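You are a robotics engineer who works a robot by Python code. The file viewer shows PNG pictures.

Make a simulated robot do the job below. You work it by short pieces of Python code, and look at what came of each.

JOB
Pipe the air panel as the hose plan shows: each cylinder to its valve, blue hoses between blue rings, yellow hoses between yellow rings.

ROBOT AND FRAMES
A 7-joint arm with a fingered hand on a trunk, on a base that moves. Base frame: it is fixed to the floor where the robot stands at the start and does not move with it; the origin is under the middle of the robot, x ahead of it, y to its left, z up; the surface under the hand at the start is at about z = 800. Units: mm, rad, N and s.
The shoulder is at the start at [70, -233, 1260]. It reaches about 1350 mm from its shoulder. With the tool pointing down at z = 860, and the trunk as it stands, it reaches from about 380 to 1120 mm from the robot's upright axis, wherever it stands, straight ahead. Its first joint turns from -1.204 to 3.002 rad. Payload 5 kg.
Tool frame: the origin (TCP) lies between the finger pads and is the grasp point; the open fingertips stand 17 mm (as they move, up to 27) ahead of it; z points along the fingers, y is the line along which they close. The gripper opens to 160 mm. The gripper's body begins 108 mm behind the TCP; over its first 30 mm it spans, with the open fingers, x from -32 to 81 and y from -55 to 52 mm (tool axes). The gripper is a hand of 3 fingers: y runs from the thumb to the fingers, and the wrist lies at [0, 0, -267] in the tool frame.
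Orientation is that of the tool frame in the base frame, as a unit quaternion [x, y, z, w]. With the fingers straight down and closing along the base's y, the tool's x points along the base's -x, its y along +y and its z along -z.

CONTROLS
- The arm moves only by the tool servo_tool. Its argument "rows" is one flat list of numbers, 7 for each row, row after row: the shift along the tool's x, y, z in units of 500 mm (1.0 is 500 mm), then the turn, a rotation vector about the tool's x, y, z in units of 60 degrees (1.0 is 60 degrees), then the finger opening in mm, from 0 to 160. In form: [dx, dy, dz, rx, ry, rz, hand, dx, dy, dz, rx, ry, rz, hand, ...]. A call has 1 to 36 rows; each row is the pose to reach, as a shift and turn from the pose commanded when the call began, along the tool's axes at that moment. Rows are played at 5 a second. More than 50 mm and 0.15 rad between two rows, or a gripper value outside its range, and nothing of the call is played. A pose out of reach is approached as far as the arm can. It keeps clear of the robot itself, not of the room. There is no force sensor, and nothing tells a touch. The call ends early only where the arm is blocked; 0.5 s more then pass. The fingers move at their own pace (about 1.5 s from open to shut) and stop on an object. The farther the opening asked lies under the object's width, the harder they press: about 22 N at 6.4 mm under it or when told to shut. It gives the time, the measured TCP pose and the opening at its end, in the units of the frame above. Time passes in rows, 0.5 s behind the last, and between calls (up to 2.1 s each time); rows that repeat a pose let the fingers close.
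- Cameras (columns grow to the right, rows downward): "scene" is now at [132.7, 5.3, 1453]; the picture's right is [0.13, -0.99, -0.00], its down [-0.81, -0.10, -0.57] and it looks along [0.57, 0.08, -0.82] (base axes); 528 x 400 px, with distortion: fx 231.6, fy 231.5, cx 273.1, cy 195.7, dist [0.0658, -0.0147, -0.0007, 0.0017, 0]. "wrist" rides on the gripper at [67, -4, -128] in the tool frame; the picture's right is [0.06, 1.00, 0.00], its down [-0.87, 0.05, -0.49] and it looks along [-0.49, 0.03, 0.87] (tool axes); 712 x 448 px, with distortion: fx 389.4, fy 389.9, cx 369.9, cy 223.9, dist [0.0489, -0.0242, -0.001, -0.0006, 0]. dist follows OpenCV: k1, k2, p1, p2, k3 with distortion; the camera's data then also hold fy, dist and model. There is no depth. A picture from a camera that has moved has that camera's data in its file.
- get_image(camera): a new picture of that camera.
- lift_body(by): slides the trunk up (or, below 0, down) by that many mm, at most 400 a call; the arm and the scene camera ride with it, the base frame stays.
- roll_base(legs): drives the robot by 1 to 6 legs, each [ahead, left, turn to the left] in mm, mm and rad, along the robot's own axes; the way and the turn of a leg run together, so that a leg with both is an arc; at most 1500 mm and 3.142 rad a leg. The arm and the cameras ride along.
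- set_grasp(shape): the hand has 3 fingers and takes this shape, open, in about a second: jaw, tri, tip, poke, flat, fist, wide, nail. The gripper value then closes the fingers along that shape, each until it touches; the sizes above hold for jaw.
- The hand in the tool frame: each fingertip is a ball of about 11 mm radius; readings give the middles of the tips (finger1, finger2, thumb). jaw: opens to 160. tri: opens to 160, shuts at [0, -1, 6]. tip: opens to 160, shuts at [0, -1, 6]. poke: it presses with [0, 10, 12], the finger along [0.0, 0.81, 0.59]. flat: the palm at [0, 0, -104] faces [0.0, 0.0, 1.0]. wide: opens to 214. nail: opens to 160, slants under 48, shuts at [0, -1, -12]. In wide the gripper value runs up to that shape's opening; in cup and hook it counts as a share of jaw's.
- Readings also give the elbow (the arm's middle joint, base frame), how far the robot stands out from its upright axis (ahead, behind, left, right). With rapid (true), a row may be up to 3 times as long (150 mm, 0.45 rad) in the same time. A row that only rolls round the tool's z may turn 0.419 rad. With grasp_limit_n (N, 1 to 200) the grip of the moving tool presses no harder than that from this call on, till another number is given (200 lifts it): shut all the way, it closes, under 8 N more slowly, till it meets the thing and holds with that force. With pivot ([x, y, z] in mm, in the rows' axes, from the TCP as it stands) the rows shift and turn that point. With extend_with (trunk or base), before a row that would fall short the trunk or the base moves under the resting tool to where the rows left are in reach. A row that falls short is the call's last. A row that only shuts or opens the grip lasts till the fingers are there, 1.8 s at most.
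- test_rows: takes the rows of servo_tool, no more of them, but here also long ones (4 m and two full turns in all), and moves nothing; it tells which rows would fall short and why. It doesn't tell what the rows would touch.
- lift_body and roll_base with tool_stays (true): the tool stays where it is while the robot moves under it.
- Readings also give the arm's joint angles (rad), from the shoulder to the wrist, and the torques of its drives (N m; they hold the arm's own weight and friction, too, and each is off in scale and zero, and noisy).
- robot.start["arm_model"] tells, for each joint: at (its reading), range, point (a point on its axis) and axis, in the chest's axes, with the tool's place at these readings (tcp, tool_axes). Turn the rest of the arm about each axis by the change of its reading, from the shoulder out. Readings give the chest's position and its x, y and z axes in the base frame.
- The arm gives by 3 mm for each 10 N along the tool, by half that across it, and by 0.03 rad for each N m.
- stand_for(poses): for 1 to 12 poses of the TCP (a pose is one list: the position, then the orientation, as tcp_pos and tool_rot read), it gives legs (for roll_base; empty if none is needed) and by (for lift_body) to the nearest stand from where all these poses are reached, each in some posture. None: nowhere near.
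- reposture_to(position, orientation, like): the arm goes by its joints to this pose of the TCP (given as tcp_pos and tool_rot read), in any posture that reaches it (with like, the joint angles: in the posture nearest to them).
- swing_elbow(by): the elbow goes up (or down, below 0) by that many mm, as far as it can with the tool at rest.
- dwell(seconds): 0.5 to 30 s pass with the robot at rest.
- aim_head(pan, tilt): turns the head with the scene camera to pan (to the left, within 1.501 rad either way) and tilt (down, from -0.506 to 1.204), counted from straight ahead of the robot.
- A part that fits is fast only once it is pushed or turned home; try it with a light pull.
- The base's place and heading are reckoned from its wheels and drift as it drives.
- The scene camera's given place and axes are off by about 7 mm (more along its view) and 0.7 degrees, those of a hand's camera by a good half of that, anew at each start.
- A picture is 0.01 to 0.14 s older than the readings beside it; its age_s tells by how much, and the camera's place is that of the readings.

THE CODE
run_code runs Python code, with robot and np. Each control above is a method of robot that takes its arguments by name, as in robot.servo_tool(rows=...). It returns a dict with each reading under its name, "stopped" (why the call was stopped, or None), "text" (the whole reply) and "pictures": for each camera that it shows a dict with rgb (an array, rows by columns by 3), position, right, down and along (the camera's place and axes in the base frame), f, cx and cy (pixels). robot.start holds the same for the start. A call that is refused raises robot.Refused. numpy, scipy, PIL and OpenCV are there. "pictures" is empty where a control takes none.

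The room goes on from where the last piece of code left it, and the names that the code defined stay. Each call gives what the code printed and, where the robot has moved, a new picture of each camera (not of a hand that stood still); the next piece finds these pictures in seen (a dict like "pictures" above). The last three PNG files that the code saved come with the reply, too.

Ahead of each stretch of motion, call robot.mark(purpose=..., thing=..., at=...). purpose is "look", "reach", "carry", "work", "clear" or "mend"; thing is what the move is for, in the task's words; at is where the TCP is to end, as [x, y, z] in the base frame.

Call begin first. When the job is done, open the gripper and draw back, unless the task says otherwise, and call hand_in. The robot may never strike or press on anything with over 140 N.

Request:
begin()

```text
The code runs in /workdir/runs/start0.
t: 0.0
tcp_pos: [688.6, -84.5, 1177.9]
tool_rot: [0.0, 1.0, 0.001, -0.001]
gripper_width: 159.9
shape: jaw
fingertips: [[14.8, 90.4, 6.8], [-15.0, 90.6, 7.2], [0.1, -91.8, 5.2]]
joint angles: [2.196, 0.499, -1.82, 1.89, -1.461, 0.531, 1.353]
joint torques: [41.6, -1.16, 15.05, -12.71, 0.5, 0.59, -0.45]
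elbow: [492.2, -473.3, 1551.5]
trunk travel left (down, up): [-650.0, 290.0]
robot x, y, heading: [1.9, 1.5, -0.004]
stands out: [748.0, 280.0, 280.0, 560.0]
chest position: [5.7, -3.9, 1259.6]
chest axes: [[1.0, 0.0, -0.0044], [0.0, 1.0, 0.0031], [0.0044, -0.0031, 1.0]]
head pan, tilt: [0.129, 0.958]
at 0 s; pictures: scene, wrist
```

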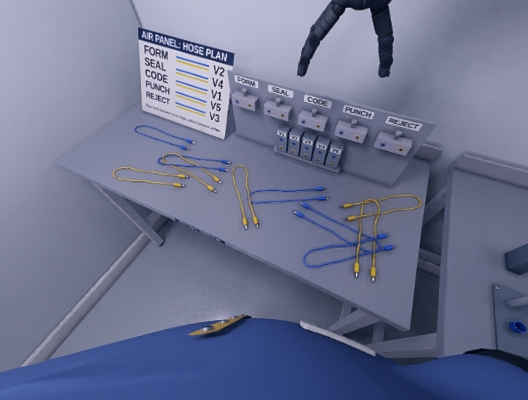

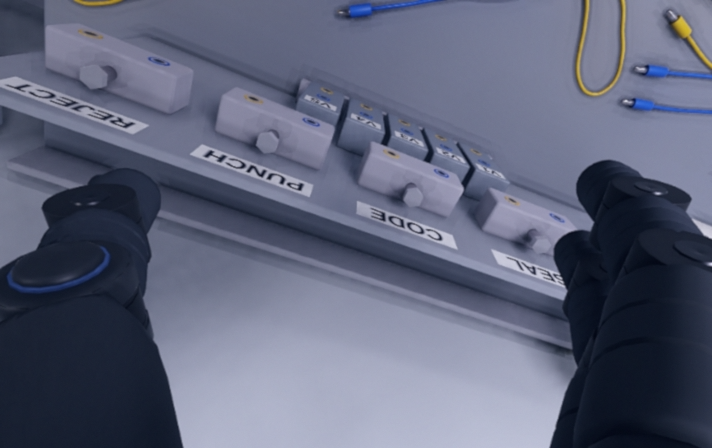

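```python
import cv2, json
from PIL import Image
st=robot.start
print(st.keys())
for k,v in st.items():
    if k not in('pictures','text'): print(k,v)
for c,p in st['pictures'].items():
    print(c,{k:(v if k!='rgb' else v.shape) for k,v in p.items()})
def up(p,box,s,name):
    im=Image.fromarray(p['rgb']).crop(box); im=im.resize((im.width*s,im.height*s),Image.BICUBIC); im.save(name)
sc0=st['pictures']['scene']; wr0=st['pictures']['wrist']
up(sc0,(120,15,280,145),7,'a.png')
up(sc0,(220,60,450,190),6,'b.png')
up(sc0,(90,110,450,300),4,'c.png')
```

```text
dict_keys(['stopped', 'text', 't', 'tcp_pos', 'tool_rot', 'gripper_width', 'shape', 'fingertips', 'joint angles', 'joint torques', 'elbow', 'trunk travel left (down, up)', 'robot x, y, heading', 'stands out', 'chest position', 'chest axes', 'head pan, tilt', 'pictures', 'arm_model'])
stopped None
t 0.0
tcp_pos [688.6, -84.5, 1177.9]
tool_rot [0.0, 1.0, 0.001, -0.001]
gripper_width 159.9
shape jaw
fingertips [[14.8, 90.4, 6.8], [-15.0, 90.6, 7.2], [0.1, -91.8, 5.2]]
joint angles [2.196, 0.499, -1.82, 1.89, -1.461, 0.531, 1.353]
joint torques [41.6, -1.16, 15.05, -12.71, 0.5, 0.59, -0.45]
elbow [492.2, -473.3, 1551.5]
trunk travel left (down, up) [-650.0, 290.0]
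robot x, y, heading [1.9, 1.5, -0.004]
stands out [748.0, 280.0, 280.0, 560.0]
chest position [5.7, -3.9, 1259.6]
chest axes [[1.0, 0.0, -0.0044], [0.0, 1.0, 0.0031], [0.0044, -0.0031, 1.0]]
head pan, tilt [0.129, 0.958]
arm_model {'at': [2.1951, 0.49864, -1.82125, 1.89089, -1.46102, 0.53023, 1.35246], 'range': [[-1.15192, 2.96706], [-0.40143, 2.56563], [-2.56563, 2.56563], [0.03491, 2.51327], [-1.46608, 1.46608], [-2.00713, 2.00713], [-3.00197, 3.00197]], 'point': [[64.5, -141.4, 1.3], [64.5, -229.3, 1.5], [184.1, -309.6, 88.8], [483.0, -464.9, 295.1], [629.4, -65.6, 273.3], [676.5, -76.4, 192.4], [677.0, -76.7, 137.4]], 'axis': [[0.0, -1.0, 0.0031], [0.5881, -0.0025, -0.8088], [0.7102, -0.4767, 0.518], [-0.4739, 0.2203, 0.8526], [0.8379, -0.1848, 0.5135], [0.2171, 0.9761, -0.0031], [0.0082, -0.005, -1.0]], 'slides': [False, False, False, False, False, False, False], 'tcp': [678.7, -77.7, -74.3], 'tool_axes': [[-1.0, 0.0004, -0.0082], [0.0005, 1.0, -0.005], [0.0082, -0.005, -1.0]]}
scene {'position': array([ 132.7,    5.3, 1453. ]), 'right': array([ 0.1283, -0.9917, -0.0036]), 'down': array([-0.8139, -0.1032, -0.5718]), 'along': array([ 0.5667,  0.0763, -0.8204]), 'f': 231.6, 'cx': 273.1, 'cy': 195.7, 'fy': 231.5, 'dist': array([ 0.0658, -0.0147, -0.0007,  0.0017,  0.    ]), 'model': 'radial', 'age_s': 0.03, 'rgb': (400, 528, 3)}
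wrist {'position': array([ 623.4,  -89.6, 1306.3]), 'right': array([-0.0619,  0.9981,  0.0028]), 'down': array([0.8697, 0.0525, 0.4908]), 'along': array([ 0.4897,  0.0328, -0.8712]), 'f': 389.4, 'cx': 369.9, 'cy': 223.9, 'fy': 389.9, 'dist': array([ 0.0489, -0.0242, -0.001 , -0.0006,  0.    ]), 'model': 'radial', 'age_s': 0.047, 'rgb': (448, 712, 3)}
at 0 s; pictures: a.png, b.png, c.png
```

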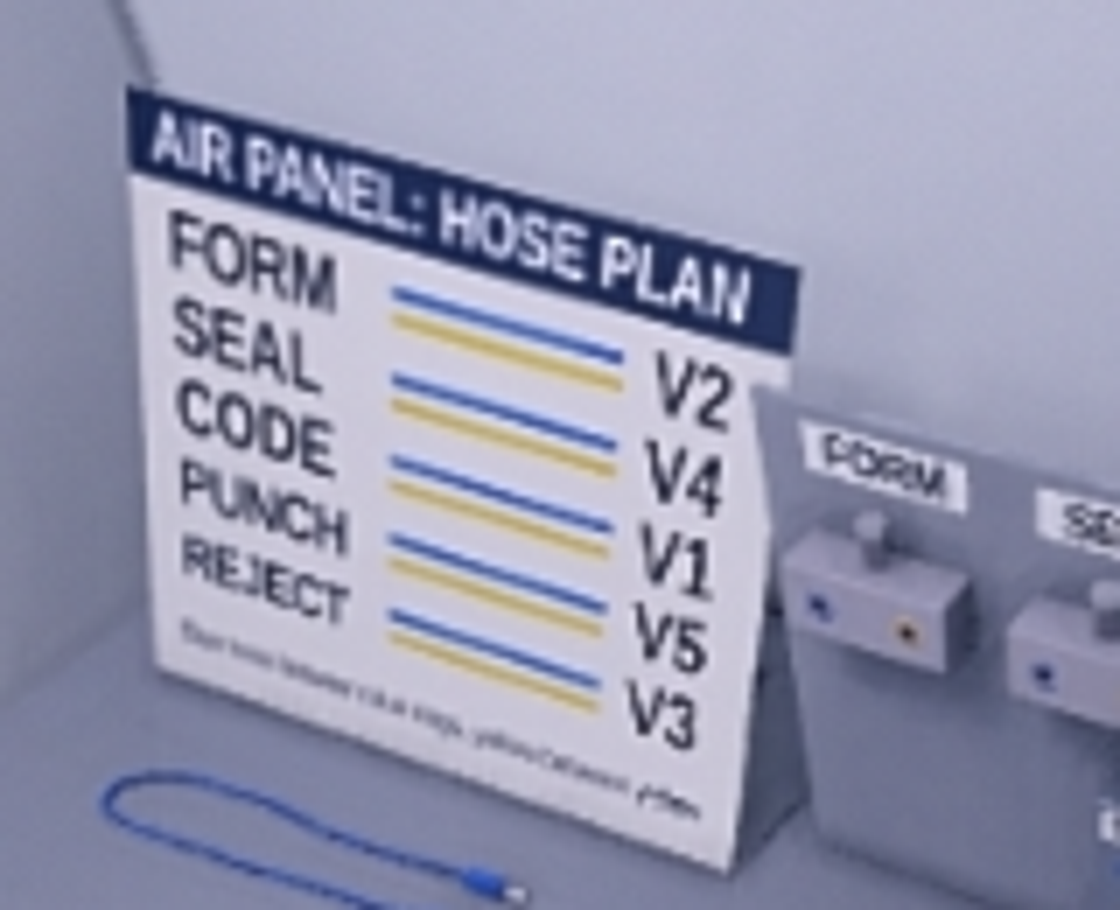

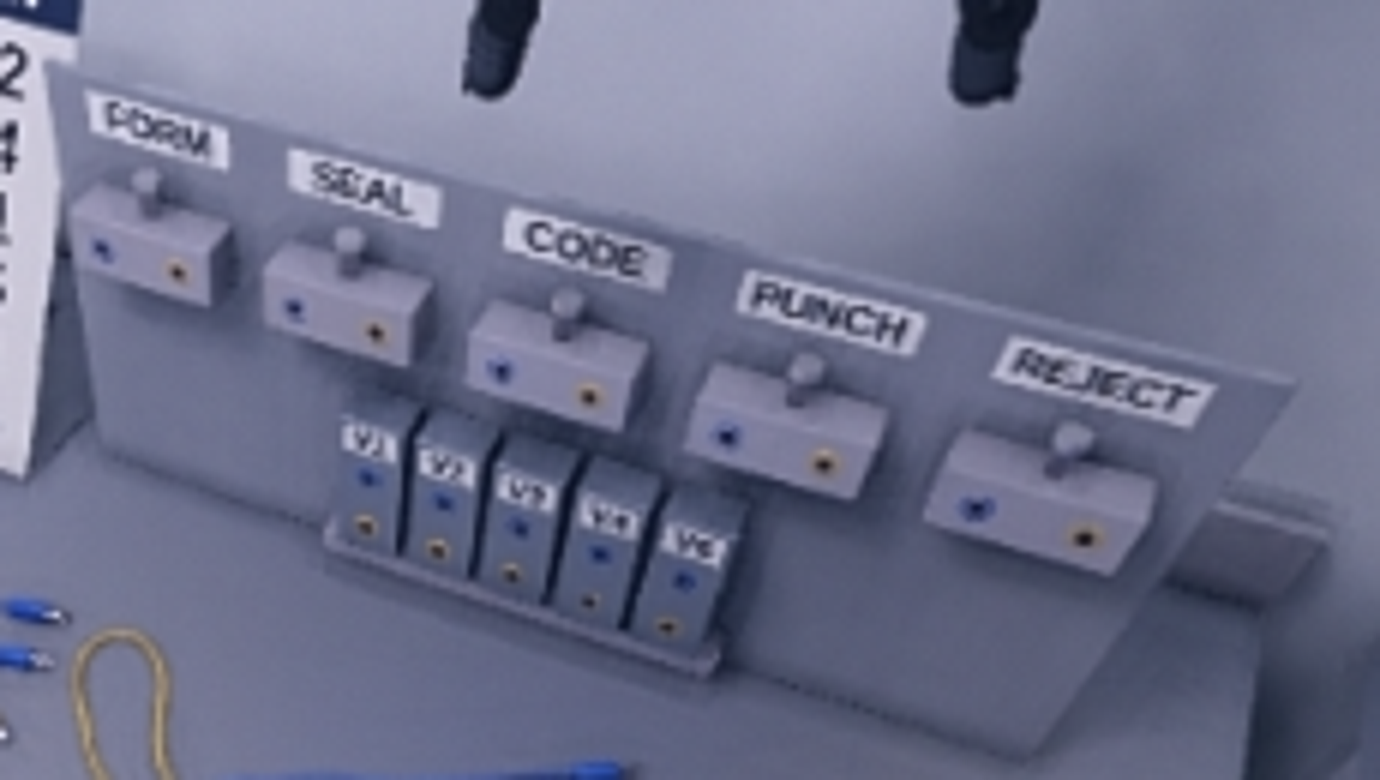

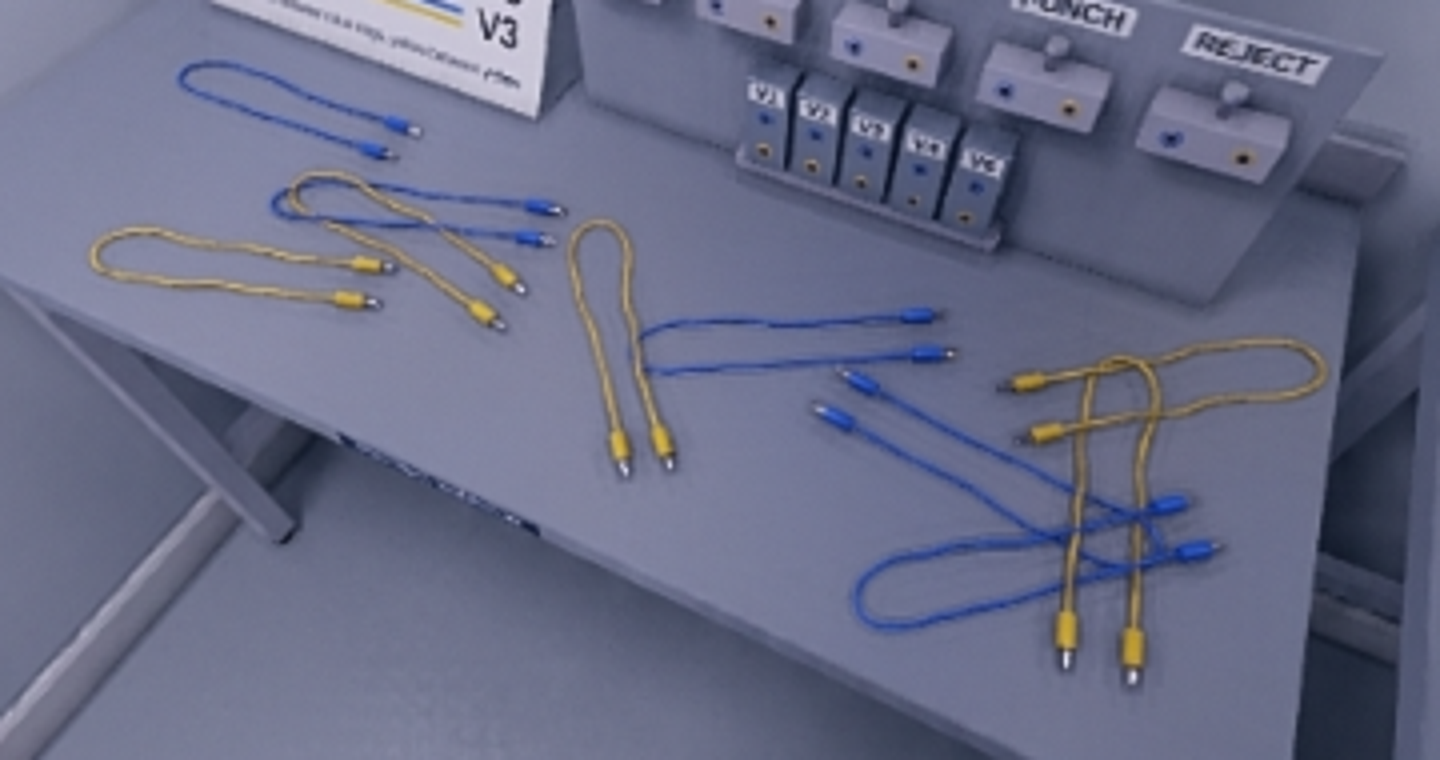

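```python
import time
from scipy.spatial.transform import Rotation as Rot
np.set_printoptions(precision=2,suppress=True,linewidth=160)
def Kof(p): return np.array([[p['f'],0,p['cx']],[0,p.get('fy',p['f']),p['cy']],[0,0,1.]])
def Rof(p): return np.array([p['right'],p['down'],p['along']]).T
def ray(p,uv):
    n=cv2.undistortPoints(np.array(uv,float).reshape(1,1,2),Kof(p),np.array(p['dist'],float)).ravel()
    d=Rof(p)@np.array([n[0],n[1],1.]); return np.array(p['position'],float),d/np.linalg.norm(d)
def onz(p,uv,z):
    o,d=ray(p,uv); return o+d*(z-o[2])/d[2]
def proj(p,X):
    X=np.atleast_2d(np.array(X,float)); c=(X-p['position'])@Rof(p)
    uv,_=cv2.projectPoints(c.reshape(-1,1,3),np.zeros(3),np.zeros(3),Kof(p),np.array(p['dist'],float))
    return uv.reshape(-1,2).squeeze()
def tri(obs):
    A=np.zeros((3,3));b=np.zeros(3)
    rs=[ray(p,uv) for p,uv in obs]
    for o,d in rs:
        M=np.eye(3)-np.outer(d,d);A+=M;b+=M@o
    X=np.linalg.solve(A,b)
    return X,[np.linalg.norm(np.cross(X-o,d)) for o,d in rs]
up(wr0,(0,0,356,224),4,'a.png')
up(wr0,(280,0,712,280),3,'b.png')
S=lambda x,y:(220+(x+.5)/6-.5,60+(y+.5)/6-.5)
for n,s,w in [('REJ y',S(1084,538),(91,33)),('REJ b',S(976,508),(159,61)),('PUN y',S(823,464),(254,98)),('PUN b',S(728,436),(311,122)),('CODE y',S(589,396),(392,154)),('CODE b',S(500,371),(441,174)),('SEAL y',S(375,331),(513,200)),('SEAL b',S(294,308),(557,217))]:
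    print(n,*tri([(sc0,s),(wr0,w)]))
C=lambda x,y:(90+(x+.5)/4-.5,110+(y+.5)/4-.5)
for n,s,w in [('b tip',C(935,315),(627,102)),('b tip',C(955,353),(640,69)),('b tip',C(840,372),(342,13))]:
    print(n,onz(sc0,s,805),onz(wr0,w,805))
for s in [(0,285),(1030,760),(1360,205),(1290,760),(590,100),(1210,300),(540,118),(215,5)]:
    print(s,onz(sc0,C(*s),800))
```

```text
REJ y [ 657.25 -284.93  986.3 ] [np.float64(3.3660913306495983), np.float64(3.366091330649637)]
REJ b [ 672.87 -240.18  985.83] [np.float64(3.929747676850902), np.float64(3.9297476768508406)]
PUN y [ 695.12 -171.82  986.12] [np.float64(4.210364065216576), np.float64(4.210364065216523)]
PUN b [ 711.79 -127.43  984.61] [np.float64(4.364222690083003), np.float64(4.364222690082942)]
CODE y [736.31 -58.27 982.28] [np.float64(4.404177949308874), np.float64(4.404177949308876)]
CODE b [753.97 -11.93 979.15] [np.float64(4.842565897937479), np.float64(4.842565897937518)]
SEAL y [775.25  57.46 981.45] [np.float64(4.563873719389614), np.float64(4.563873719389726)]
SEAL b [791.83 104.16 979.4 ] [np.float64(4.594346215428523), np.float64(4.594346215428426)]
b tip [ 632.96 -103.47  805.  ] [713.38 236.8  805.  ]
b tip [ 594.84 -120.29  805.  ] [675.27 237.16 805.  ]
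b tip [563.5  -25.79 805.  ] [ 636.69 -118.62  805.  ]
(0, 285) [565.25 710.86 800.  ]
(1030, 760) [ 283.52 -164.97  800.  ]
(1360, 205) [ 812.39 -488.55  800.  ]
(1290, 760) [ 307.53 -326.63  800.  ]
(590, 100) [873.82 255.5  800.  ]
(1210, 300) [ 682.35 -338.86  800.  ]
(540, 118) [840.17 300.54 800.  ]
(215, 5) [970.11 703.28 800.  ]
at 0 s; pictures: a.png, b.png
```

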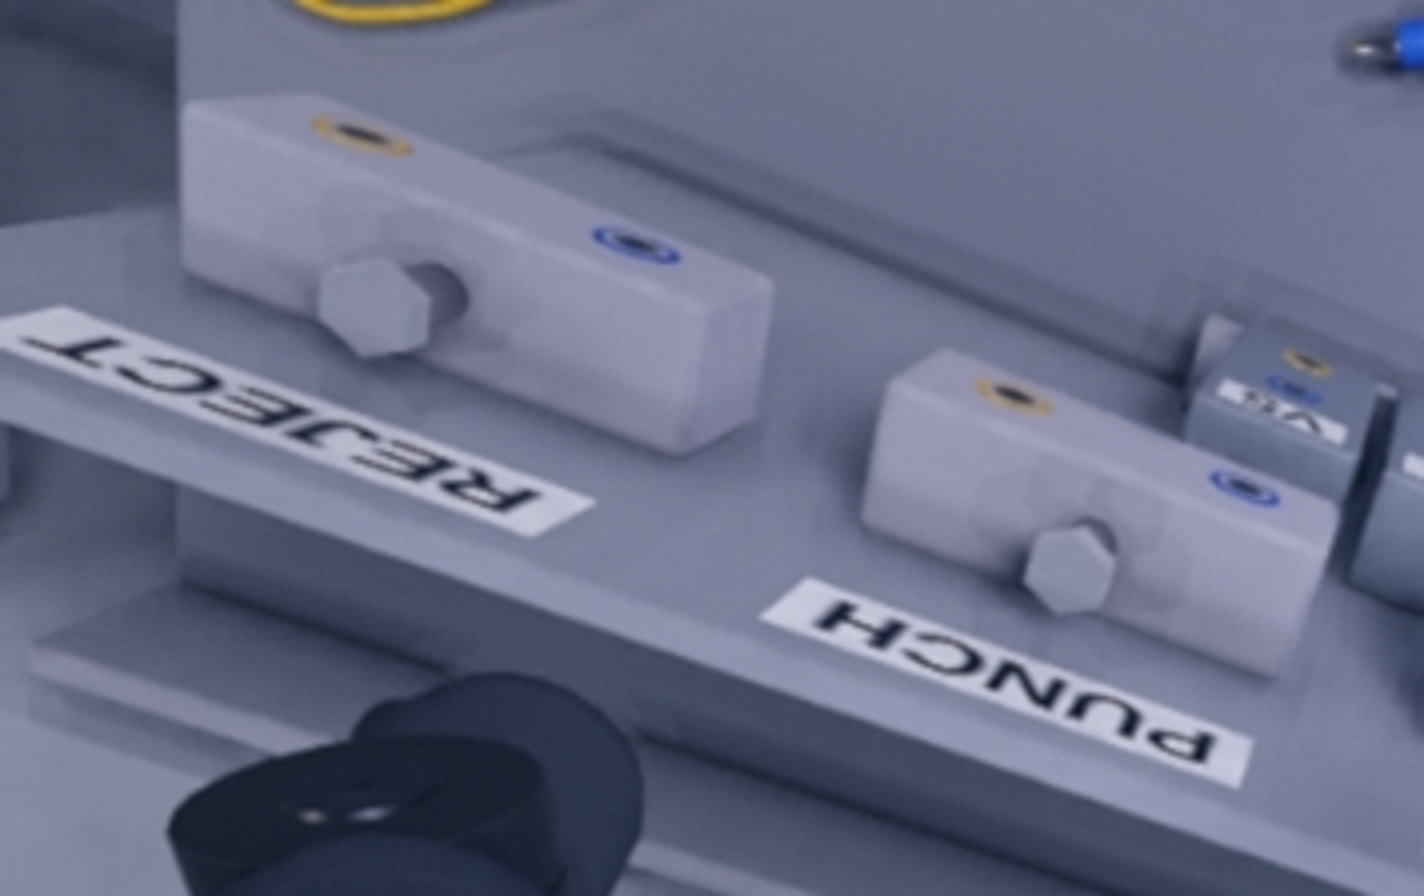

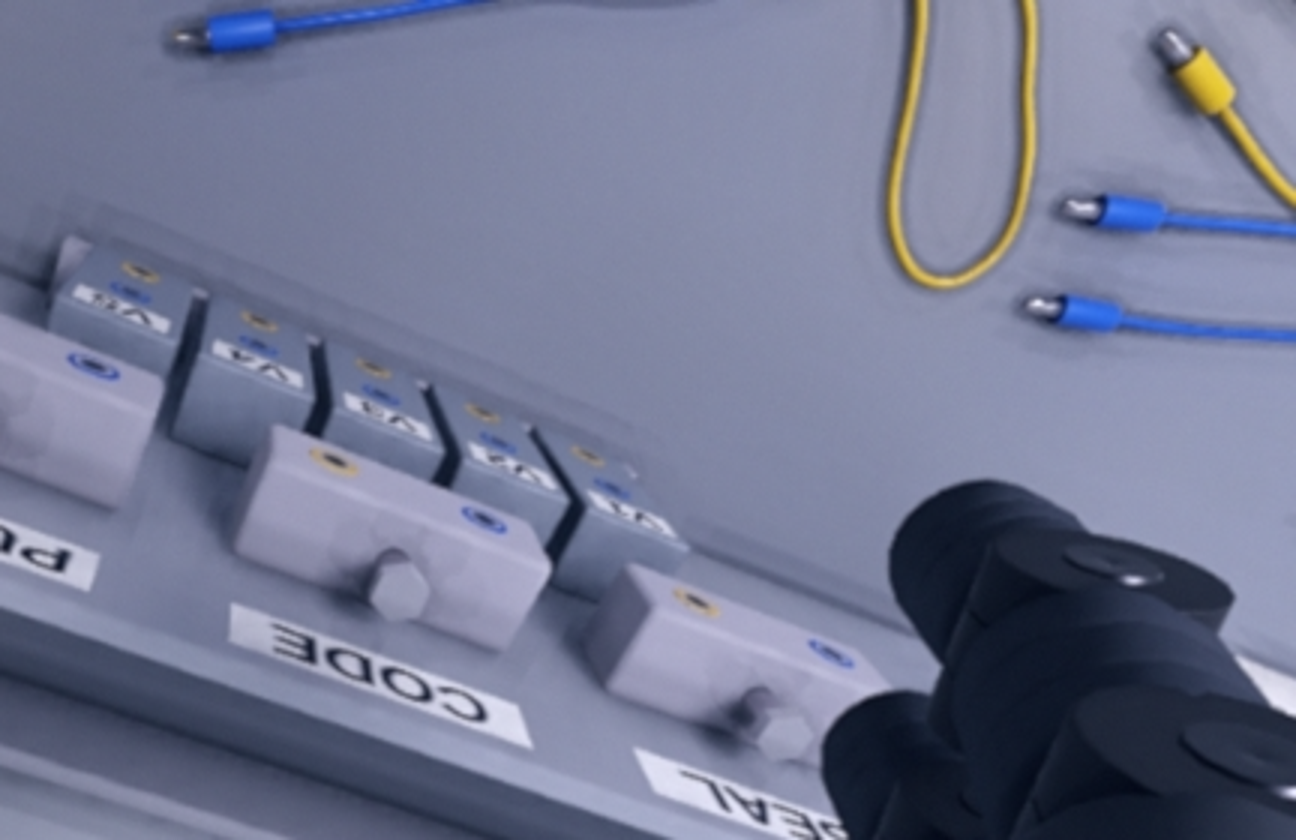

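```python
W=lambda x,y:(280+(x+.5)/3-.5,(y+.5)/3-.5)
Wa=lambda x,y:((x+.5)/4-.5,(y+.5)/4-.5)
obs0={'REJECTy':(S(1084,538),Wa(362,135)),'REJECTb':(S(976,508),Wa(636,244)),'PUNCHy':(S(823,464),Wa(1014,395)),'PUNCHb':(S(728,436),Wa(1245,488)),
'CODEy':(S(589,396),W(335,461)),'CODEb':(S(500,371),W(484,519)),'SEALy':(S(375,331),W(696,601)),'SEALb':(S(294,308),W(831,653)),
'V5y':(S(667,625),W(140,272)),'V5b':(S(684,580),W(130,292)),'V4y':(S(589,600),W(258,320)),'V4b':(S(599,553),W(258,345)),
'V3y':(S(512,574),W(372,367)),'V3b':(S(519,527),W(380,393)),'V2y':(S(437,549),W(482,412)),'V2b':(S(442,502),W(497,442)),'V1y':(S(365,525),W(589,455)),'V1b':(S(368,478),W(611,488))}
yaw=np.radians(-19.2); nP=np.array([np.cos(yaw),np.sin(yaw),0]); uP=np.array([-np.sin(yaw),np.cos(yaw),0])
for k,(s,w) in obs0.items():
    X,e=tri([(sc0,s),(wr0,w)]); print(k,X,'n,u',round(X@nP,1),round(X@uP,1),round(e[0],1))
print(tri([(sc0,C(568,210)),(wr0,W(1025,303))]),tri([(sc0,C(558,241)),(wr0,W(1062,207))]),tri([(sc0,C(935,315)),(wr0,W(170,38))]),tri([(sc0,C(525,293)),(wr0,W(1162,32))]))
plugs={'b1a':((388,123),(422,132)),'b1b':((360,148),(397,156)),'b2a':((527,205),(567,211)),'b2b':((516,238),(557,242)),
'y1a':((354,262),(396,268)),'y1b':((336,299),(383,304)),'y2a':((494,268),(525,293)),'y2b':((472,305),(506,328)),
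'y3a':((616,430),(627,477)),'y3b':((659,423),(671,470)),'b3a':((902,317),(943,315)),'b3b':((914,355),(957,353)),
'b4a':((877,390),(838,371)),'b4b':((852,428),(813,404)),'y4a':((1045,380),(1000,387)),'y4b':((1063,430),(1015,440)),
'b5a':((1155,508),(1200,498)),'b5b':((1177,555),(1225,546)),'y5a':((1068,612),(1065,670)),'y5b':((1134,630),(1132,686))}
P0={}
for k,(r,t) in plugs.items():
    a=onz(sc0,C(*r),807);b=onz(sc0,C(*t),807);d=b-a;P0[k]=(a,b)
    print(k,a,b,'len',round(np.linalg.norm(d)),'yaw',round(np.degrees(np.arctan2(d[1],d[0]))),'n,u',round(a@nP),round(a@uP))
# top view
def topview(p,z=803,nr=(280,900),ur=(-300,1000),s=1.0,name='top.png'):
    us=np.arange(ur[1],ur[0],-1/s);ns=np.arange(nr[1],nr[0],-1/s)
    U,N=np.meshgrid(us,ns);X=U[...,None]*uP+N[...,None]*nP+np.array([0,0,z])
    uv=proj(p,X.reshape(-1,3)).reshape(*U.shape,2).astype(np.float32)
    im=cv2.remap(p['rgb'],uv[...,0],uv[...,1],cv2.INTER_CUBIC)
    for u in range(int(np.ceil(ur[0]/100))*100,ur[1],100):
        x=int((ur[1]-u)*s);cv2.line(im,(x,0),(x,8),(255,255,255));cv2.putText(im,str(u),(x-15,22),0,.4,(255,255,255))
    for n in range(int(np.ceil(nr[0]/100))*100,nr[1],100):
        y=int((nr[1]-n)*s);cv2.line(im,(0,y),(8,y),(255,255,255));cv2.putText(im,str(n),(10,y+4),0,.4,(255,255,255))
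    Image.fromarray(im).save(name);return im
topview(sc0);
```

```text
REJECTy [ 657.52 -285.32  986.23] n,u 714.8 -53.2 3.7
REJECTb [ 672.57 -240.14  986.13] n,u 714.1 -5.6 4.0
PUNCHy [ 695.52 -172.27  985.87] n,u 713.5 66.0 4.5
PUNCHb [ 711.41 -127.42  984.92] n,u 713.7 113.6 4.4
CODEy [735.7  -58.58 982.66] n,u 714.0 186.6 4.8
CODEb [752.34 -12.13 980.28] n,u 714.5 236.0 5.1
SEALy [775.93  57.11 980.63] n,u 714.0 309.1 5.1
SEALb [792.45 104.24 978.95] n,u 714.1 359.1 4.6
V5y [ 713.33 -126.8   844.97] n,u 715.3 114.8 5.4
V5b [ 712.8  -127.68  882.71] n,u 715.1 113.8 4.5
V4y [728.71 -81.42 843.53] n,u 714.9 162.8 5.4
V4b [728.86 -81.14 881.64] n,u 715.0 163.1 5.4
V3y [744.56 -35.12 842.86] n,u 714.7 211.7 5.7
V3b [743.98 -35.06 881.34] n,u 714.1 211.6 5.9
V2y [760.69  11.58 841.62] n,u 714.6 261.1 5.9
V2b [760.85  11.23 879.34] n,u 714.8 260.8 5.9
V1y [776.63  58.37 840.63] n,u 714.2 310.5 5.6
V1b [777.07  57.76 878.08] n,u 714.9 310.1 5.4
(array([715.07, 238.29, 799.64]), [np.float64(4.974681514988711), np.float64(4.974681514988692)]) (array([677.69, 239.53, 797.74]), [np.float64(4.7198839786521125), np.float64(4.719883978652116)]) (array([ 637.98, -115.15,  797.45]), [np.float64(10.41209154730369), np.float64(10.4120915473037)]) (array([615.45, 254.62, 795.4 ]), [np.float64(5.255026373961712), np.float64(5.255026373961751)])
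b1a [804.7  446.52 807.  ] [796.71 408.92 807.  ] len 38 yaw -102 n,u 613 686
b1b [766.38 461.58 807.  ] [760.56 422.33 807.  ] len 40 yaw -98 n,u 572 688
b2a [713.64 280.31 807.  ] [711.02 241.14 807.  ] len 39 yaw -94 n,u 582 499
b2b [672.04 279.9  807.  ] [672.14 241.44 807.  ] len 38 yaw -90 n,u 543 485
y1a [625.26 415.79 807.  ] [623.4  376.58 807.  ] len 39 yaw -93 n,u 454 598
y1b [582.9  416.16 807.  ] [582.81 374.22 807.  ] len 42 yaw -90 n,u 414 585
y2a [634.69 290.16 807.  ] [610.44 255.4  807.  ] len 42 yaw -125 n,u 504 483
y2b [591.59 297.69 807.  ] [571.19 261.79 807.  ] len 41 yaw -120 n,u 461 476
y3a [484.35 148.05 807.  ] [444.63 131.26 807.  ] len 43 yaw -157 n,u 409 299
y3b [494.99 115.13 807.  ] [454.81  98.57 807.  ] len 43 yaw -158 n,u 430 272
b3a [625.73 -75.06 807.  ] [ 632.27 -109.93  807.  ] len 35 yaw -79 n,u 616 135
b3b [587.06 -86.04 807.  ] [ 593.62 -121.55  807.  ] len 36 yaw -80 n,u 583 112
b4a [548.37 -56.78 807.  ] [562.95 -23.98 807.  ] len 36 yaw 66 n,u 537 127
b4b [510.01 -38.5  807.  ] [528.35  -5.94 807.  ] len 37 yaw 61 n,u 494 131
y4a [ 575.53 -192.11  807.  ] [ 564.02 -155.78  807.  ] len 38 yaw 108 n,u 607 8
y4b [ 529.65 -203.05  807.  ] [ 515.64 -165.58  807.  ] len 40 yaw 110 n,u 567 -18
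b5a [ 470.74 -264.65  807.  ] [ 483.54 -298.22  807.  ] len 36 yaw -69 n,u 532 -95
b5b [ 435.2  -275.05  807.  ] [ 446.95 -309.53  807.  ] len 36 yaw -71 n,u 501 -117
y5a [ 382.03 -195.14  807.  ] [ 341.66 -189.78  807.  ] len 41 yaw 172 n,u 425 -59
y5b [ 375.57 -238.31  807.  ] [ 337.39 -232.3   807.  ] len 39 yaw 171 n,u 433 -102
at 0 s; pictures: top.png
```

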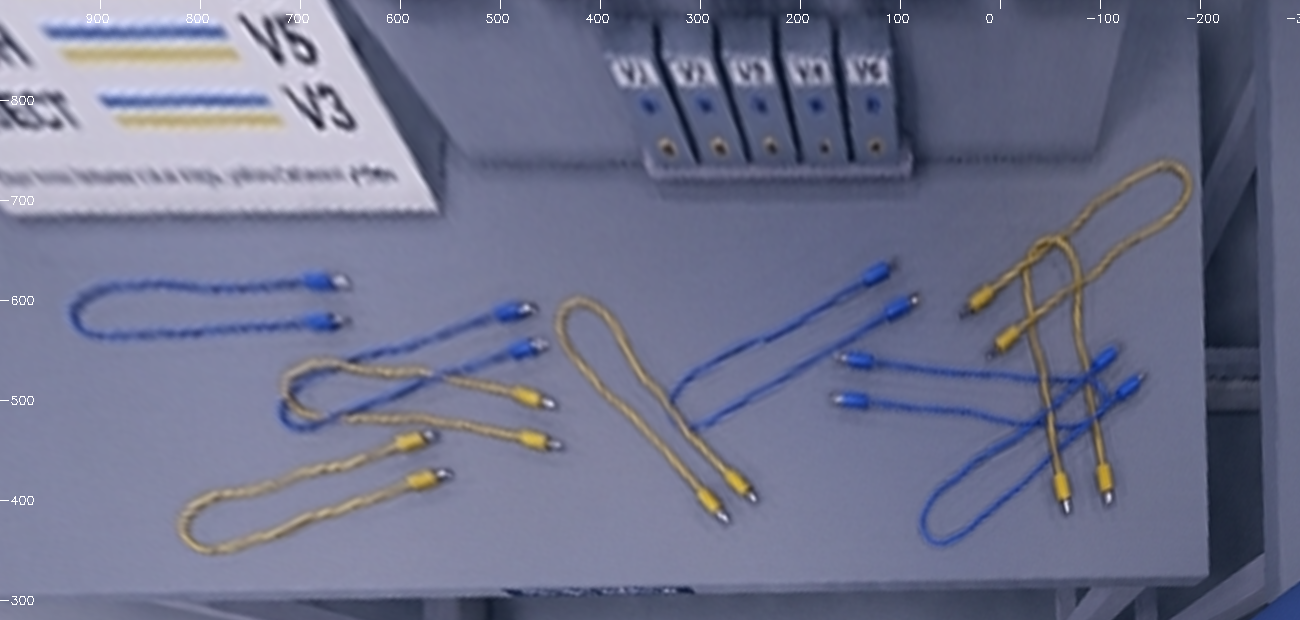

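```python
am=st['arm_model']; q0=np.array(am['at']); PT=np.array(am['point']); AX=np.array(am['axis']); AX/=np.linalg.norm(AX,axis=1)[:,None]
QR=np.array(am['range']); TA=np.array(am['tool_axes']).T; TA=Rot.from_matrix(TA).as_matrix(); T0=np.array(am['tcp'])
def rod(a,t):
    K=np.array([[0,-a[2],a[1]],[a[2],0,-a[0]],[-a[1],a[0],0]]);return np.eye(3)+np.sin(t)*K+(1-np.cos(t))*K@K
def fk(q,full=False):
    R=np.eye(3);t=np.zeros(3);ps=[];axs=[]
    for i in range(7):
        ps.append(R@PT[i]+t);axs.append(R@AX[i])
        Ri=rod(AX[i],q[i]-q0[i]);t=R@(PT[i]-Ri@PT[i])+t;R=R@Ri
    p=R@T0+t;Rt=R@TA
    return (p,Rt,np.array(ps),np.array(axs)) if full else (p,Rt)
def ik(p,R,q,it=60,mar=0.05,cen=0.02):
    q=np.array(q,float);mid=QR.mean(1);hw=(QR[:,1]-QR[:,0])/2
    for k in range(it):
        pp,RR,ps,axs=fk(q,True)
        e=np.r_[(p-pp)/300,Rot.from_matrix(R@RR.T).as_rotvec()]
        J=np.vstack([np.cross(axs,pp-ps).T/300,axs.T])
        w=np.ones(7)
        for rep in range(3):
            Jw=J*w;Ji=Jw.T@np.linalg.inv(Jw@Jw.T+1e-3*np.eye(6))
            g=-((q-mid)/hw)**5*cen*10*(k<it-8)
            dq=w*(Ji@e+(np.eye(7)-Ji@Jw)@g)
            bad=((q+dq>QR[:,1]-mar)&(dq>0)|(q+dq<QR[:,0]+mar)&(dq<0))&(w>0)
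            if not bad.any():break
            w[bad]=0
        m=np.abs(dq).max()
        if m>.3:dq*=.3/m
        q=np.clip(q+dq,QR[:,0]+mar,QR[:,1]-mar)
    pp,RR=fk(q);return q,np.linalg.norm(p-pp),np.linalg.norm(Rot.from_matrix(R@RR.T).as_rotvec())
def Rgrasp(yaw,tilt,roll=0,camlow=True):
    # plug points along yaw (deg, base); tool z tilted by tilt from straight down toward the plug tip; roll about the plug axis
    f=np.array([np.cos(np.radians(yaw)),np.sin(np.radians(yaw)),0]);upv=np.array([0,0,1.]);t=np.radians(tilt)
    z=np.sin(t)*f-np.cos(t)*upv;x=-(np.cos(t)*f+np.sin(t)*upv)
    if not camlow:x=-x
    R=np.array([x,np.cross(z,x),z]).T
    return rod(f,np.radians(roll))@R
print(np.linalg.norm(PT[3]-PT[1]),np.linalg.norm(PT[4]-PT[3]),np.linalg.norm(PT[5]-PT[4]),np.linalg.norm(T0-PT[5]))
chest=np.array(st['chest position']); print(fk(np.array(st['joint angles']))[0]+chest)
rng=np.random.default_rng(0)
def best_ik(p,R,ch,hd=0,n=6):
    Rb=rod(np.array([0,0,1.]),hd);best=None
    for k in range(n):
        qq=q0.copy() if k==0 else rng.uniform(QR[:,0],QR[:,1])*.7
        q,e1,e2=ik(Rb.T@(p-ch),Rb.T@R,qq,50)
        if e1<2 and e2<.02:
            m=np.min(np.minimum(q-QR[:,0],QR[:,1]-q))
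            if best is None or m>best[0]:best=(m,q)
    return best
def PN(n,u,z): return n*nP+u*uP+np.array([0,0,z])
t=time.time()
for nm,p in [('V3y',PN(700,211,843)),('V1y',PN(700,310,843)),('V5y',PN(700,114,843)),('FORMb',PN(700,480,983)),('CODE',PN(700,211,983)),('REJy',PN(700,-53,983))]:
    b=best_ik(p,Rgrasp(-19,42),chest);print(nm,b, None if b is None else fk(b[1],True)[2][3]+chest)
for k,(a,b) in P0.items():
    d=b-a;y=np.degrees(np.arctan2(d[1],d[0]));r=best_ik(a+d/3,Rgrasp(y,42),chest);print(k,round(y),r)
print(time.time()-t)
```

```text
562.8948125538199 425.85054890184176 94.23300907856017 266.71224193876066
[ 684.63  -81.24 1186.59]
V3y (np.float64(0.1307977945703136), array([ 1.87,  0.06, -2.27,  2.06, -1.34, -0.58,  2.37])) [ 613.34 -239.58 1408.68]
V1y (np.float64(0.12470563238283061), array([ 1.84, -0.06, -2.2 ,  1.88, -1.34, -0.49,  2.31])) [ 613.72 -169.71 1392.91]
V5y None None
FORMb (np.float64(0.12321057611989517), array([ 2.  , -0.25, -2.08,  1.56, -1.34, -0.2 ,  2.12])) [ 564.31  -62.06 1469.44]
CODE (np.float64(0.17376192488920617), array([ 2.13,  0.1 , -2.2 ,  2.15, -1.29, -0.36,  2.32])) [ 556.6  -257.44 1543.36]
REJy None None
b1a -102 None
b1b -98 None
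b2a -94 None
b2b -90 None
y1a -93 None
y1b -90 None
y2a -125 None
y2b -120 None
y3a -157 None
y3b -158 None
b3a -79 None
b3b -80 None
b4a 66 None
b4b 61 None
y4a 108 None
y4b 110 (np.float64(0.40774062525130317), array([ 1.31,  1.14, -1.65,  2.11, -0.94,  0.36, -0.96]))
b5a -69 None
b5b -71 None
y5a 172 None
y5b 171 None
6.587916374206543
at 0 s; pictures: none, as the robot has not moved
```

```python
KS=np.array([[[0,-a[2],a[1]],[a[2],0,-a[0]],[-a[1],a[0],0]] for a in AX]);KS2=KS@KS
def fkb(Q):
    N=len(Q);R=np.broadcast_to(np.eye(3),(N,3,3));t=np.zeros((N,3));ps=np.zeros((N,7,3));axs=np.zeros((N,7,3))
    for i in range(7):
        ps[:,i]=R@PT[i]+t;axs[:,i]=R@AX[i];d=Q[:,i]-q0[i]
        Ri=np.eye(3)+np.sin(d)[:,None,None]*KS[i]+(1-np.cos(d))[:,None,None]*KS2[i]
        t=np.einsum('nij,nj->ni',R,PT[i]-Ri@PT[i])+t;R=R@Ri
    return R@T0+t,R@TA,ps,axs
def ikb(P,Rs,Q,it=45,mar=0.06,cen=0.15):
    Q=Q.copy();mid=QR.mean(1);hw=(QR[:,1]-QR[:,0])/2;lo=QR[:,0]+mar;hi=QR[:,1]-mar;I6=np.eye(6)*1e-3
    for k in range(it):
        pp,RR,ps,axs=fkb(Q)
        e=np.c_[(P-pp)/300,Rot.from_matrix(Rs@RR.transpose(0,2,1)).as_rotvec()]
        J=np.concatenate([np.cross(axs,pp[:,None]-ps)/300,axs],2).transpose(0,2,1)
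        w=np.ones_like(Q);g=-((Q-mid)/hw)**5*cen*(k<it-8)
        for rep in range(2):
            Jw=J*w[:,None];r=e-np.einsum('nij,nj->ni',Jw,g)
            dq=w*(np.einsum('nij,ni->nj',Jw,np.linalg.solve(Jw@Jw.transpose(0,2,1)+I6,r[...,None])[...,0])+g)
            w=w*~(((Q>=hi-1e-6)&(dq>0))|((Q<=lo+1e-6)&(dq<0)))
        m=np.abs(dq).max(1,keepdims=True);dq*=np.minimum(1,.4/np.maximum(m,1e-9))
        Q=np.clip(Q+dq,lo,hi)
    pp,RR,ps,_=fkb(Q)
    return Q,np.linalg.norm(P-pp,axis=1),np.linalg.norm(Rot.from_matrix(Rs@RR.transpose(0,2,1)).as_rotvec(),axis=1),ps
def feas(P,Rs,ns=8):
    P=np.array(P);Rs=np.array(Rs);N=len(P)
    Q=rng.uniform(QR[:,0],QR[:,1],(N*ns,7))*.75
    Q,e1,e2,ps=ikb(np.repeat(P,ns,0),np.repeat(Rs,ns,0),Q)
    m=np.minimum(Q-QR[:,0],QR[:,1]-Q).min(1);m[(e1>2)|(e2>.02)]=-1
    m=m.reshape(N,ns);b=m.argmax(1);i=np.arange(N)
    return m[i,b],Q.reshape(N,ns,7)[i,b],ps.reshape(N,ns,7,3)[i,b]
t=time.time()
yaws=np.arange(-180,180,20)
for tilt in (40,28):
  for dz in (-740,-600,-450,-300):
    print('tilt',tilt,'dz',dz,' yaws',' '.join('%4d'%y for y in yaws))
    for dist in (400,550,700,850):
        m,Q,_=feas([[dist,-230,dz]]*len(yaws),[Rgrasp(y,tilt) for y in yaws],10)
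        print('   x',dist,' '*14,' '.join('%4s'%('.' if v<0 else ('%.2f'%v)[1:]) for v in m))
print(time.time()-t)
```

```text
tilt 40 dz -740  yaws -180 -160 -140 -120 -100  -80  -60  -40  -20    0   20   40   60   80  100  120  140  160
   x 400                 .24  .20  .16    .    .    .  .12  .33  .36  .35  .35  .40  .43  .53  .60  .66  .44  .32
   x 550                 .22  .19  .15    .  .07    .  .16  .36  .50  .46  .48  .56  .63  .72  .43  .57  .34  .28
   x 700                 .12  .10    .    .    .  .09  .27  .49  .70  .66  .69  .75  .86  .91  .73  .58  .33  .26
   x 850                   .    .  .12  .15  .15  .25  .41  .65  .85  .94  .98  .06  .96  .85  .61  .34    .    .
tilt 40 dz -600  yaws -180 -160 -140 -120 -100  -80  -60  -40  -20    0   20   40   60   80  100  120  140  160
   x 400                 .21    .    .    .  .09    .    .  .12  .06    .  .06  .11  .18  .26  .36  .43  .31  .25
   x 550                 .21    .    .    .    .    .    .  .17  .24  .20  .24  .30  .39  .49  .60  .08  .35  .25
   x 700                 .14  .06    .    .    .    .  .06  .28  .48  .44  .48  .55  .63  .76  .59  .49  .34  .25
   x 850                   .    .  .06    .  .06  .06  .19  .40  .64  .74  .77  .84  .83  .76  .66  .43  .06    .
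tilt 40 dz -450  yaws -180 -160 -140 -120 -100  -80  -60  -40  -20    0   20   40   60   80  100  120  140  160
   x 400                 .19  .18  .17    .    .    .    .    .    .    .    .    .    .    .  .14  .23  .26    .
   x 550                   .    .  .14  .12    .    .    .    .    .    .    .  .08  .19  .31  .42  .42  .28  .23
   x 700                 .08    .  .06    .    .    .  .06  .08  .27  .27  .29  .37  .48  .58  .46  .35  .27  .21
   x 850                   .    .  .08    .    .    .  .06  .18  .38  .50  .59  .48  .80  .68  .49  .36  .10    .
tilt 40 dz -300  yaws -180 -160 -140 -120 -100  -80  -60  -40  -20    0   20   40   60   80  100  120  140  160
   x 400                 .17  .17  .18  .11    .    .    .    .    .    .    .    .    .    .    .  .11  .17  .18
   x 550                 .15  .15    .    .  .12    .    .    .    .    .    .    .  .07  .20  .32  .30  .22  .18
   x 700                 .06    .    .    .    .  .06  .08    .  .14  .15  .18  .26  .39  .52  .44  .34  .22  .16
   x 850                   .    .  .06    .    .    .  .06  .11  .18  .31  .36  .59  .63  .59  .46  .30  .06    .
tilt 28 dz -740  yaws -180 -160 -140 -120 -100  -80  -60  -40  -20    0   20   40   60   80  100  120  140  160
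   x 400                   .  .23  .21    .    .  .10  .22  .35  .33  .29  .31  .35  .39  .45  .50  .56  .47  .36
   x 550                 .26  .23    .  .19    .  .10  .25  .43  .49  .46  .49  .53  .58  .66  .72  .54  .44  .33
   x 700                 .06    .  .15    .  .06  .17  .31  .50  .66  .71  .72  .76  .84  .52  .39  .55  .41  .30
   x 850                   .  .10  .21  .14  .21  .30  .46  .61  .79  .79  .79  .89  .45  .76  .36  .48  .26  .24
tilt 28 dz -600  yaws -180 -160 -140 -120 -100  -80  -60  -40  -20    0   20   40   60   80  100  120  140  160
   x 400                 .23  .20    .    .  .15    .    .  .08    .    .    .  .08  .13  .20  .26  .33  .37  .24
   x 550                 .23    .    .    .    .    .    .  .19  .25  .24  .25  .30  .36  .42  .52  .37  .29  .26
   x 700                 .22  .20    .  .06    .  .07  .12  .24  .38  .50  .51  .56  .64  .58  .58  .35  .34  .26
   x 850                 .07  .18  .06  .06  .06  .07  .19  .34  .47  .56  .68  .72  .69  .69  .59  .42  .31  .17
tilt 28 dz -450  yaws -180 -160 -140 -120 -100  -80  -60  -40  -20    0   20   40   60   80  100  120  140  160
   x 400                 .21  .19  .18    .    .    .    .    .    .    .    .    .    .    .  .06  .13  .18  .21
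   x 550                 .20    .  .18  .18    .    .    .  .10    .    .    .  .10  .18  .27  .35  .34  .27    .
   x 700                 .19  .18  .16  .06    .  .08  .11  .14  .19  .33  .32  .40  .48  .37  .43  .33  .26  .22
   x 850                 .06  .11    .    .  .06  .06    .  .18  .25  .41  .38  .45  .60  .56  .45  .29  .06  .16
tilt 28 dz -300  yaws -180 -160 -140 -120 -100  -80  -60  -40  -20    0   20   40   60   80  100  120  140  160
   x 400                 .13  .12    .    .    .    .    .    .    .    .    .    .    .    .    .    .  .08    .
   x 550                 .17    .  .16    .    .    .  .07    .    .    .    .    .  .07  .17  .26  .29  .24  .19
   x 700                 .16  .14    .    .    .  .09  .12  .14  .17  .22  .26  .32  .33  .31  .29  .27  .22  .18
   x 850                   .  .06    .  .06  .06  .06  .11  .16  .21  .27  .30  .37  .33  .45  .37  .25  .22    .
3.963907241821289
at 0 s; pictures: none, as the robot has not moved
```

```python
def nu(X): X=np.array(X); return np.array([X@nP,X@uP,X[2]])
for uv in [(25,365),(80,300),(150,235),(162,245),(35,365),(0,200)]:
    print(uv,nu(onz(sc0,uv,0)))
for uv in [(57,163),(135,105),(408,330),(430,162)]:
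    print(uv,nu(onz(sc0,uv,800)))
robot.mark(purpose='look',thing='floor beside the table',at=st['tcp_pos'])
r=robot.aim_head(pan=1.0,tilt=0.85)
print(r['text'])
```

```text
(25, 365) [-415.63 1141.83    0.  ]
(80, 300) [-104.25 1163.85    0.  ]
(150, 235) [ 366.96 1106.39    0.  ]
(162, 245) [346.58 984.92   0.  ]
(35, 365) [-395.11 1098.58    0.  ]
(0, 200) [ 116.45 2249.68    0.  ]
(57, 163) [ 307.09 1028.51  800.  ]
(135, 105) [ 700.13 1046.76  800.  ]
(408, 330) [ 323.31 -207.17  800.  ]
(430, 162) [ 922.49 -196.06  800.  ]
t: 1.6
tcp_pos: [688.8, -84.9, 1177.6]
tool_rot: [0.0, 1.0, 0.001, -0.001]
gripper_width: 159.9
shape: jaw
fingertips: [[14.8, 90.4, 6.8], [-15.0, 90.6, 7.2], [0.1, -91.8, 5.2]]
joint angles: [2.194, 0.499, -1.822, 1.89, -1.461, 0.531, 1.351]
joint torques: [40.92, -2.04, 17.08, -13.38, 0.19, 0.43, -0.42]
elbow: [492.2, -473.3, 1551.5]
trunk travel left (down, up): [-650.0, 290.0]
robot x, y, heading: [1.9, 1.5, -0.004]
stands out: [748.0, 280.0, 280.0, 560.0]
chest position: [5.7, -3.9, 1259.6]
chest axes: [[1.0, 0.0, -0.0044], [0.0, 1.0, 0.0031], [0.0044, -0.0031, 1.0]]
head pan, tilt: [1.0, 0.85]
at 2 s; pictures: scene, wrist
```

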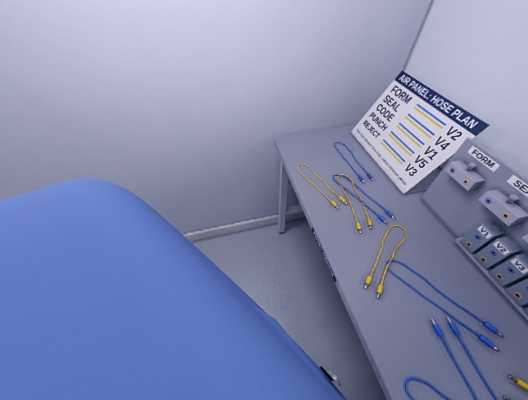

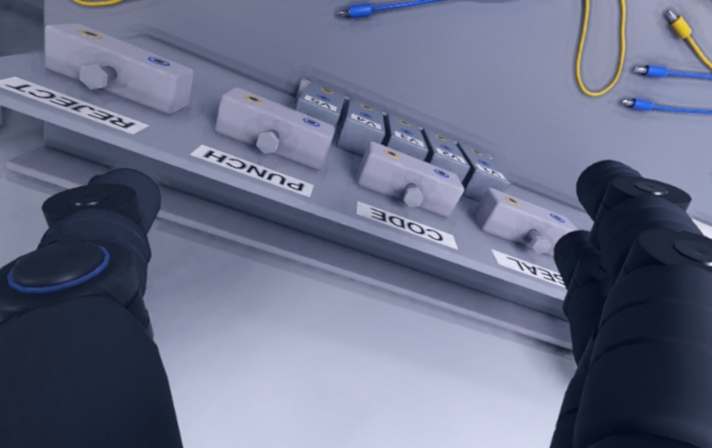

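```python
sc1=seen['scene']
LOG=[]
def keep(r,tag=''):
    LOG.append((tag,r));return r
robot.mark(purpose='reach',thing='hose plug (shape the pinch)',at=st['tcp_pos'])
r=robot.set_grasp(shape='tip');print(r['fingertips'],r['gripper_width'])
r=keep(robot.servo_tool(rows=[0,0,0,0,0,0,34]),'tip34');print(r['text'])
r=keep(robot.aim_head(pan=0.0,tilt=0.7),'head')
print(r['pictures'].keys())
```

```text
[[14.8, 90.4, 6.8], [-15.0, 90.6, 7.2], [0.1, -91.8, 5.2]] 159.9
t: 5.8
tcp_pos: [688.8, -82.9, 1179.1]
tool_rot: [0.0, 1.0, 0.001, -0.001]
gripper_width: 33.1
shape: tip
fingertips: [[14.7, 26.9, 5.8], [-14.8, 25.7, 5.2], [0.1, -28.1, 5.4]]
joint angles: [2.196, 0.497, -1.819, 1.892, -1.463, 0.532, 1.356]
joint torques: [39.86, -0.06, 15.47, -12.97, 0.29, 0.24, -0.16]
elbow: [490.7, -469.7, 1552.3]
joints allow a turn about the tool's z of: [1.571, -4.363]
trunk travel left (down, up): [-650.0, 290.0]
robot x, y, heading: [1.9, 1.5, -0.004]
stands out: [746.0, 280.0, 280.0, 559.0]
chest position: [5.6, -3.8, 1259.6]
chest axes: [[1.0, 0.0, -0.0043], [0.0, 1.0, 0.003], [0.0043, -0.003, 1.0]]
head pan, tilt: [1.002, 0.85]
dict_keys([])
at 8 s; pictures: scene, wrist
```

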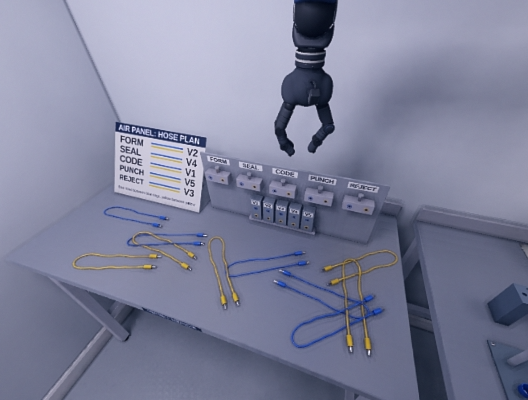

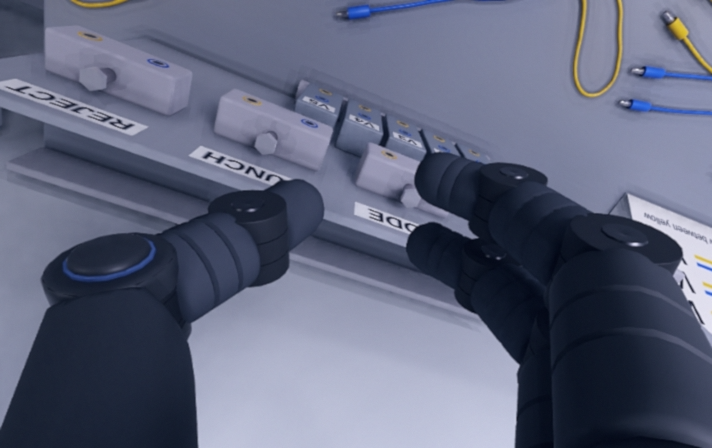

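```python
sc2=seen['scene'];wr2=seen['wrist']
robot.mark(purpose='reach',thing='hose plug (shape the pinch)',at=st['tcp_pos'])
r=robot.set_grasp(shape='nail')
r=keep(robot.servo_tool(rows=[0,0,0,0,0,0,28]),'nail28');print(r['text'])
print(r['pictures'].keys())
w=robot.get_image(camera='wrist')['pictures']['wrist'];s=robot.get_image(camera='scene')['pictures']['scene']
up(wr2,(190,120,560,330),4,'a.png');up(w,(190,120,560,330),4,'b.png');up(s,(250,30,370,170),7,'c.png')
```

```text
t: 11.0
tcp_pos: [689.0, -83.0, 1179.0]
tool_rot: [0.0, 1.0, 0.001, -0.001]
gripper_width: 30.8
shape: nail
fingertips: [[15.1, 23.8, -11.8], [-15.3, 24.6, -12.1], [0.2, -29.6, -11.7]]
joint angles: [2.196, 0.497, -1.819, 1.892, -1.463, 0.532, 1.354]
joint torques: [41.19, -1.01, 15.99, -14.68, 0.22, 0.55, -0.51]
elbow: [490.7, -469.7, 1552.3]
joints allow a turn about the tool's z of: [1.571, -4.363]
trunk travel left (down, up): [-650.0, 290.0]
robot x, y, heading: [1.9, 1.5, -0.004]
stands out: [747.0, 280.0, 280.0, 559.0]
chest position: [5.7, -3.9, 1259.6]
chest axes: [[1.0, 0.0, -0.0044], [0.0, 1.0, 0.0031], [0.0044, -0.0031, 1.0]]
head pan, tilt: [-0.002, 0.698]
dict_keys([])
at 11 s; pictures: scene, wrist, a.png, b.png, c.png
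```

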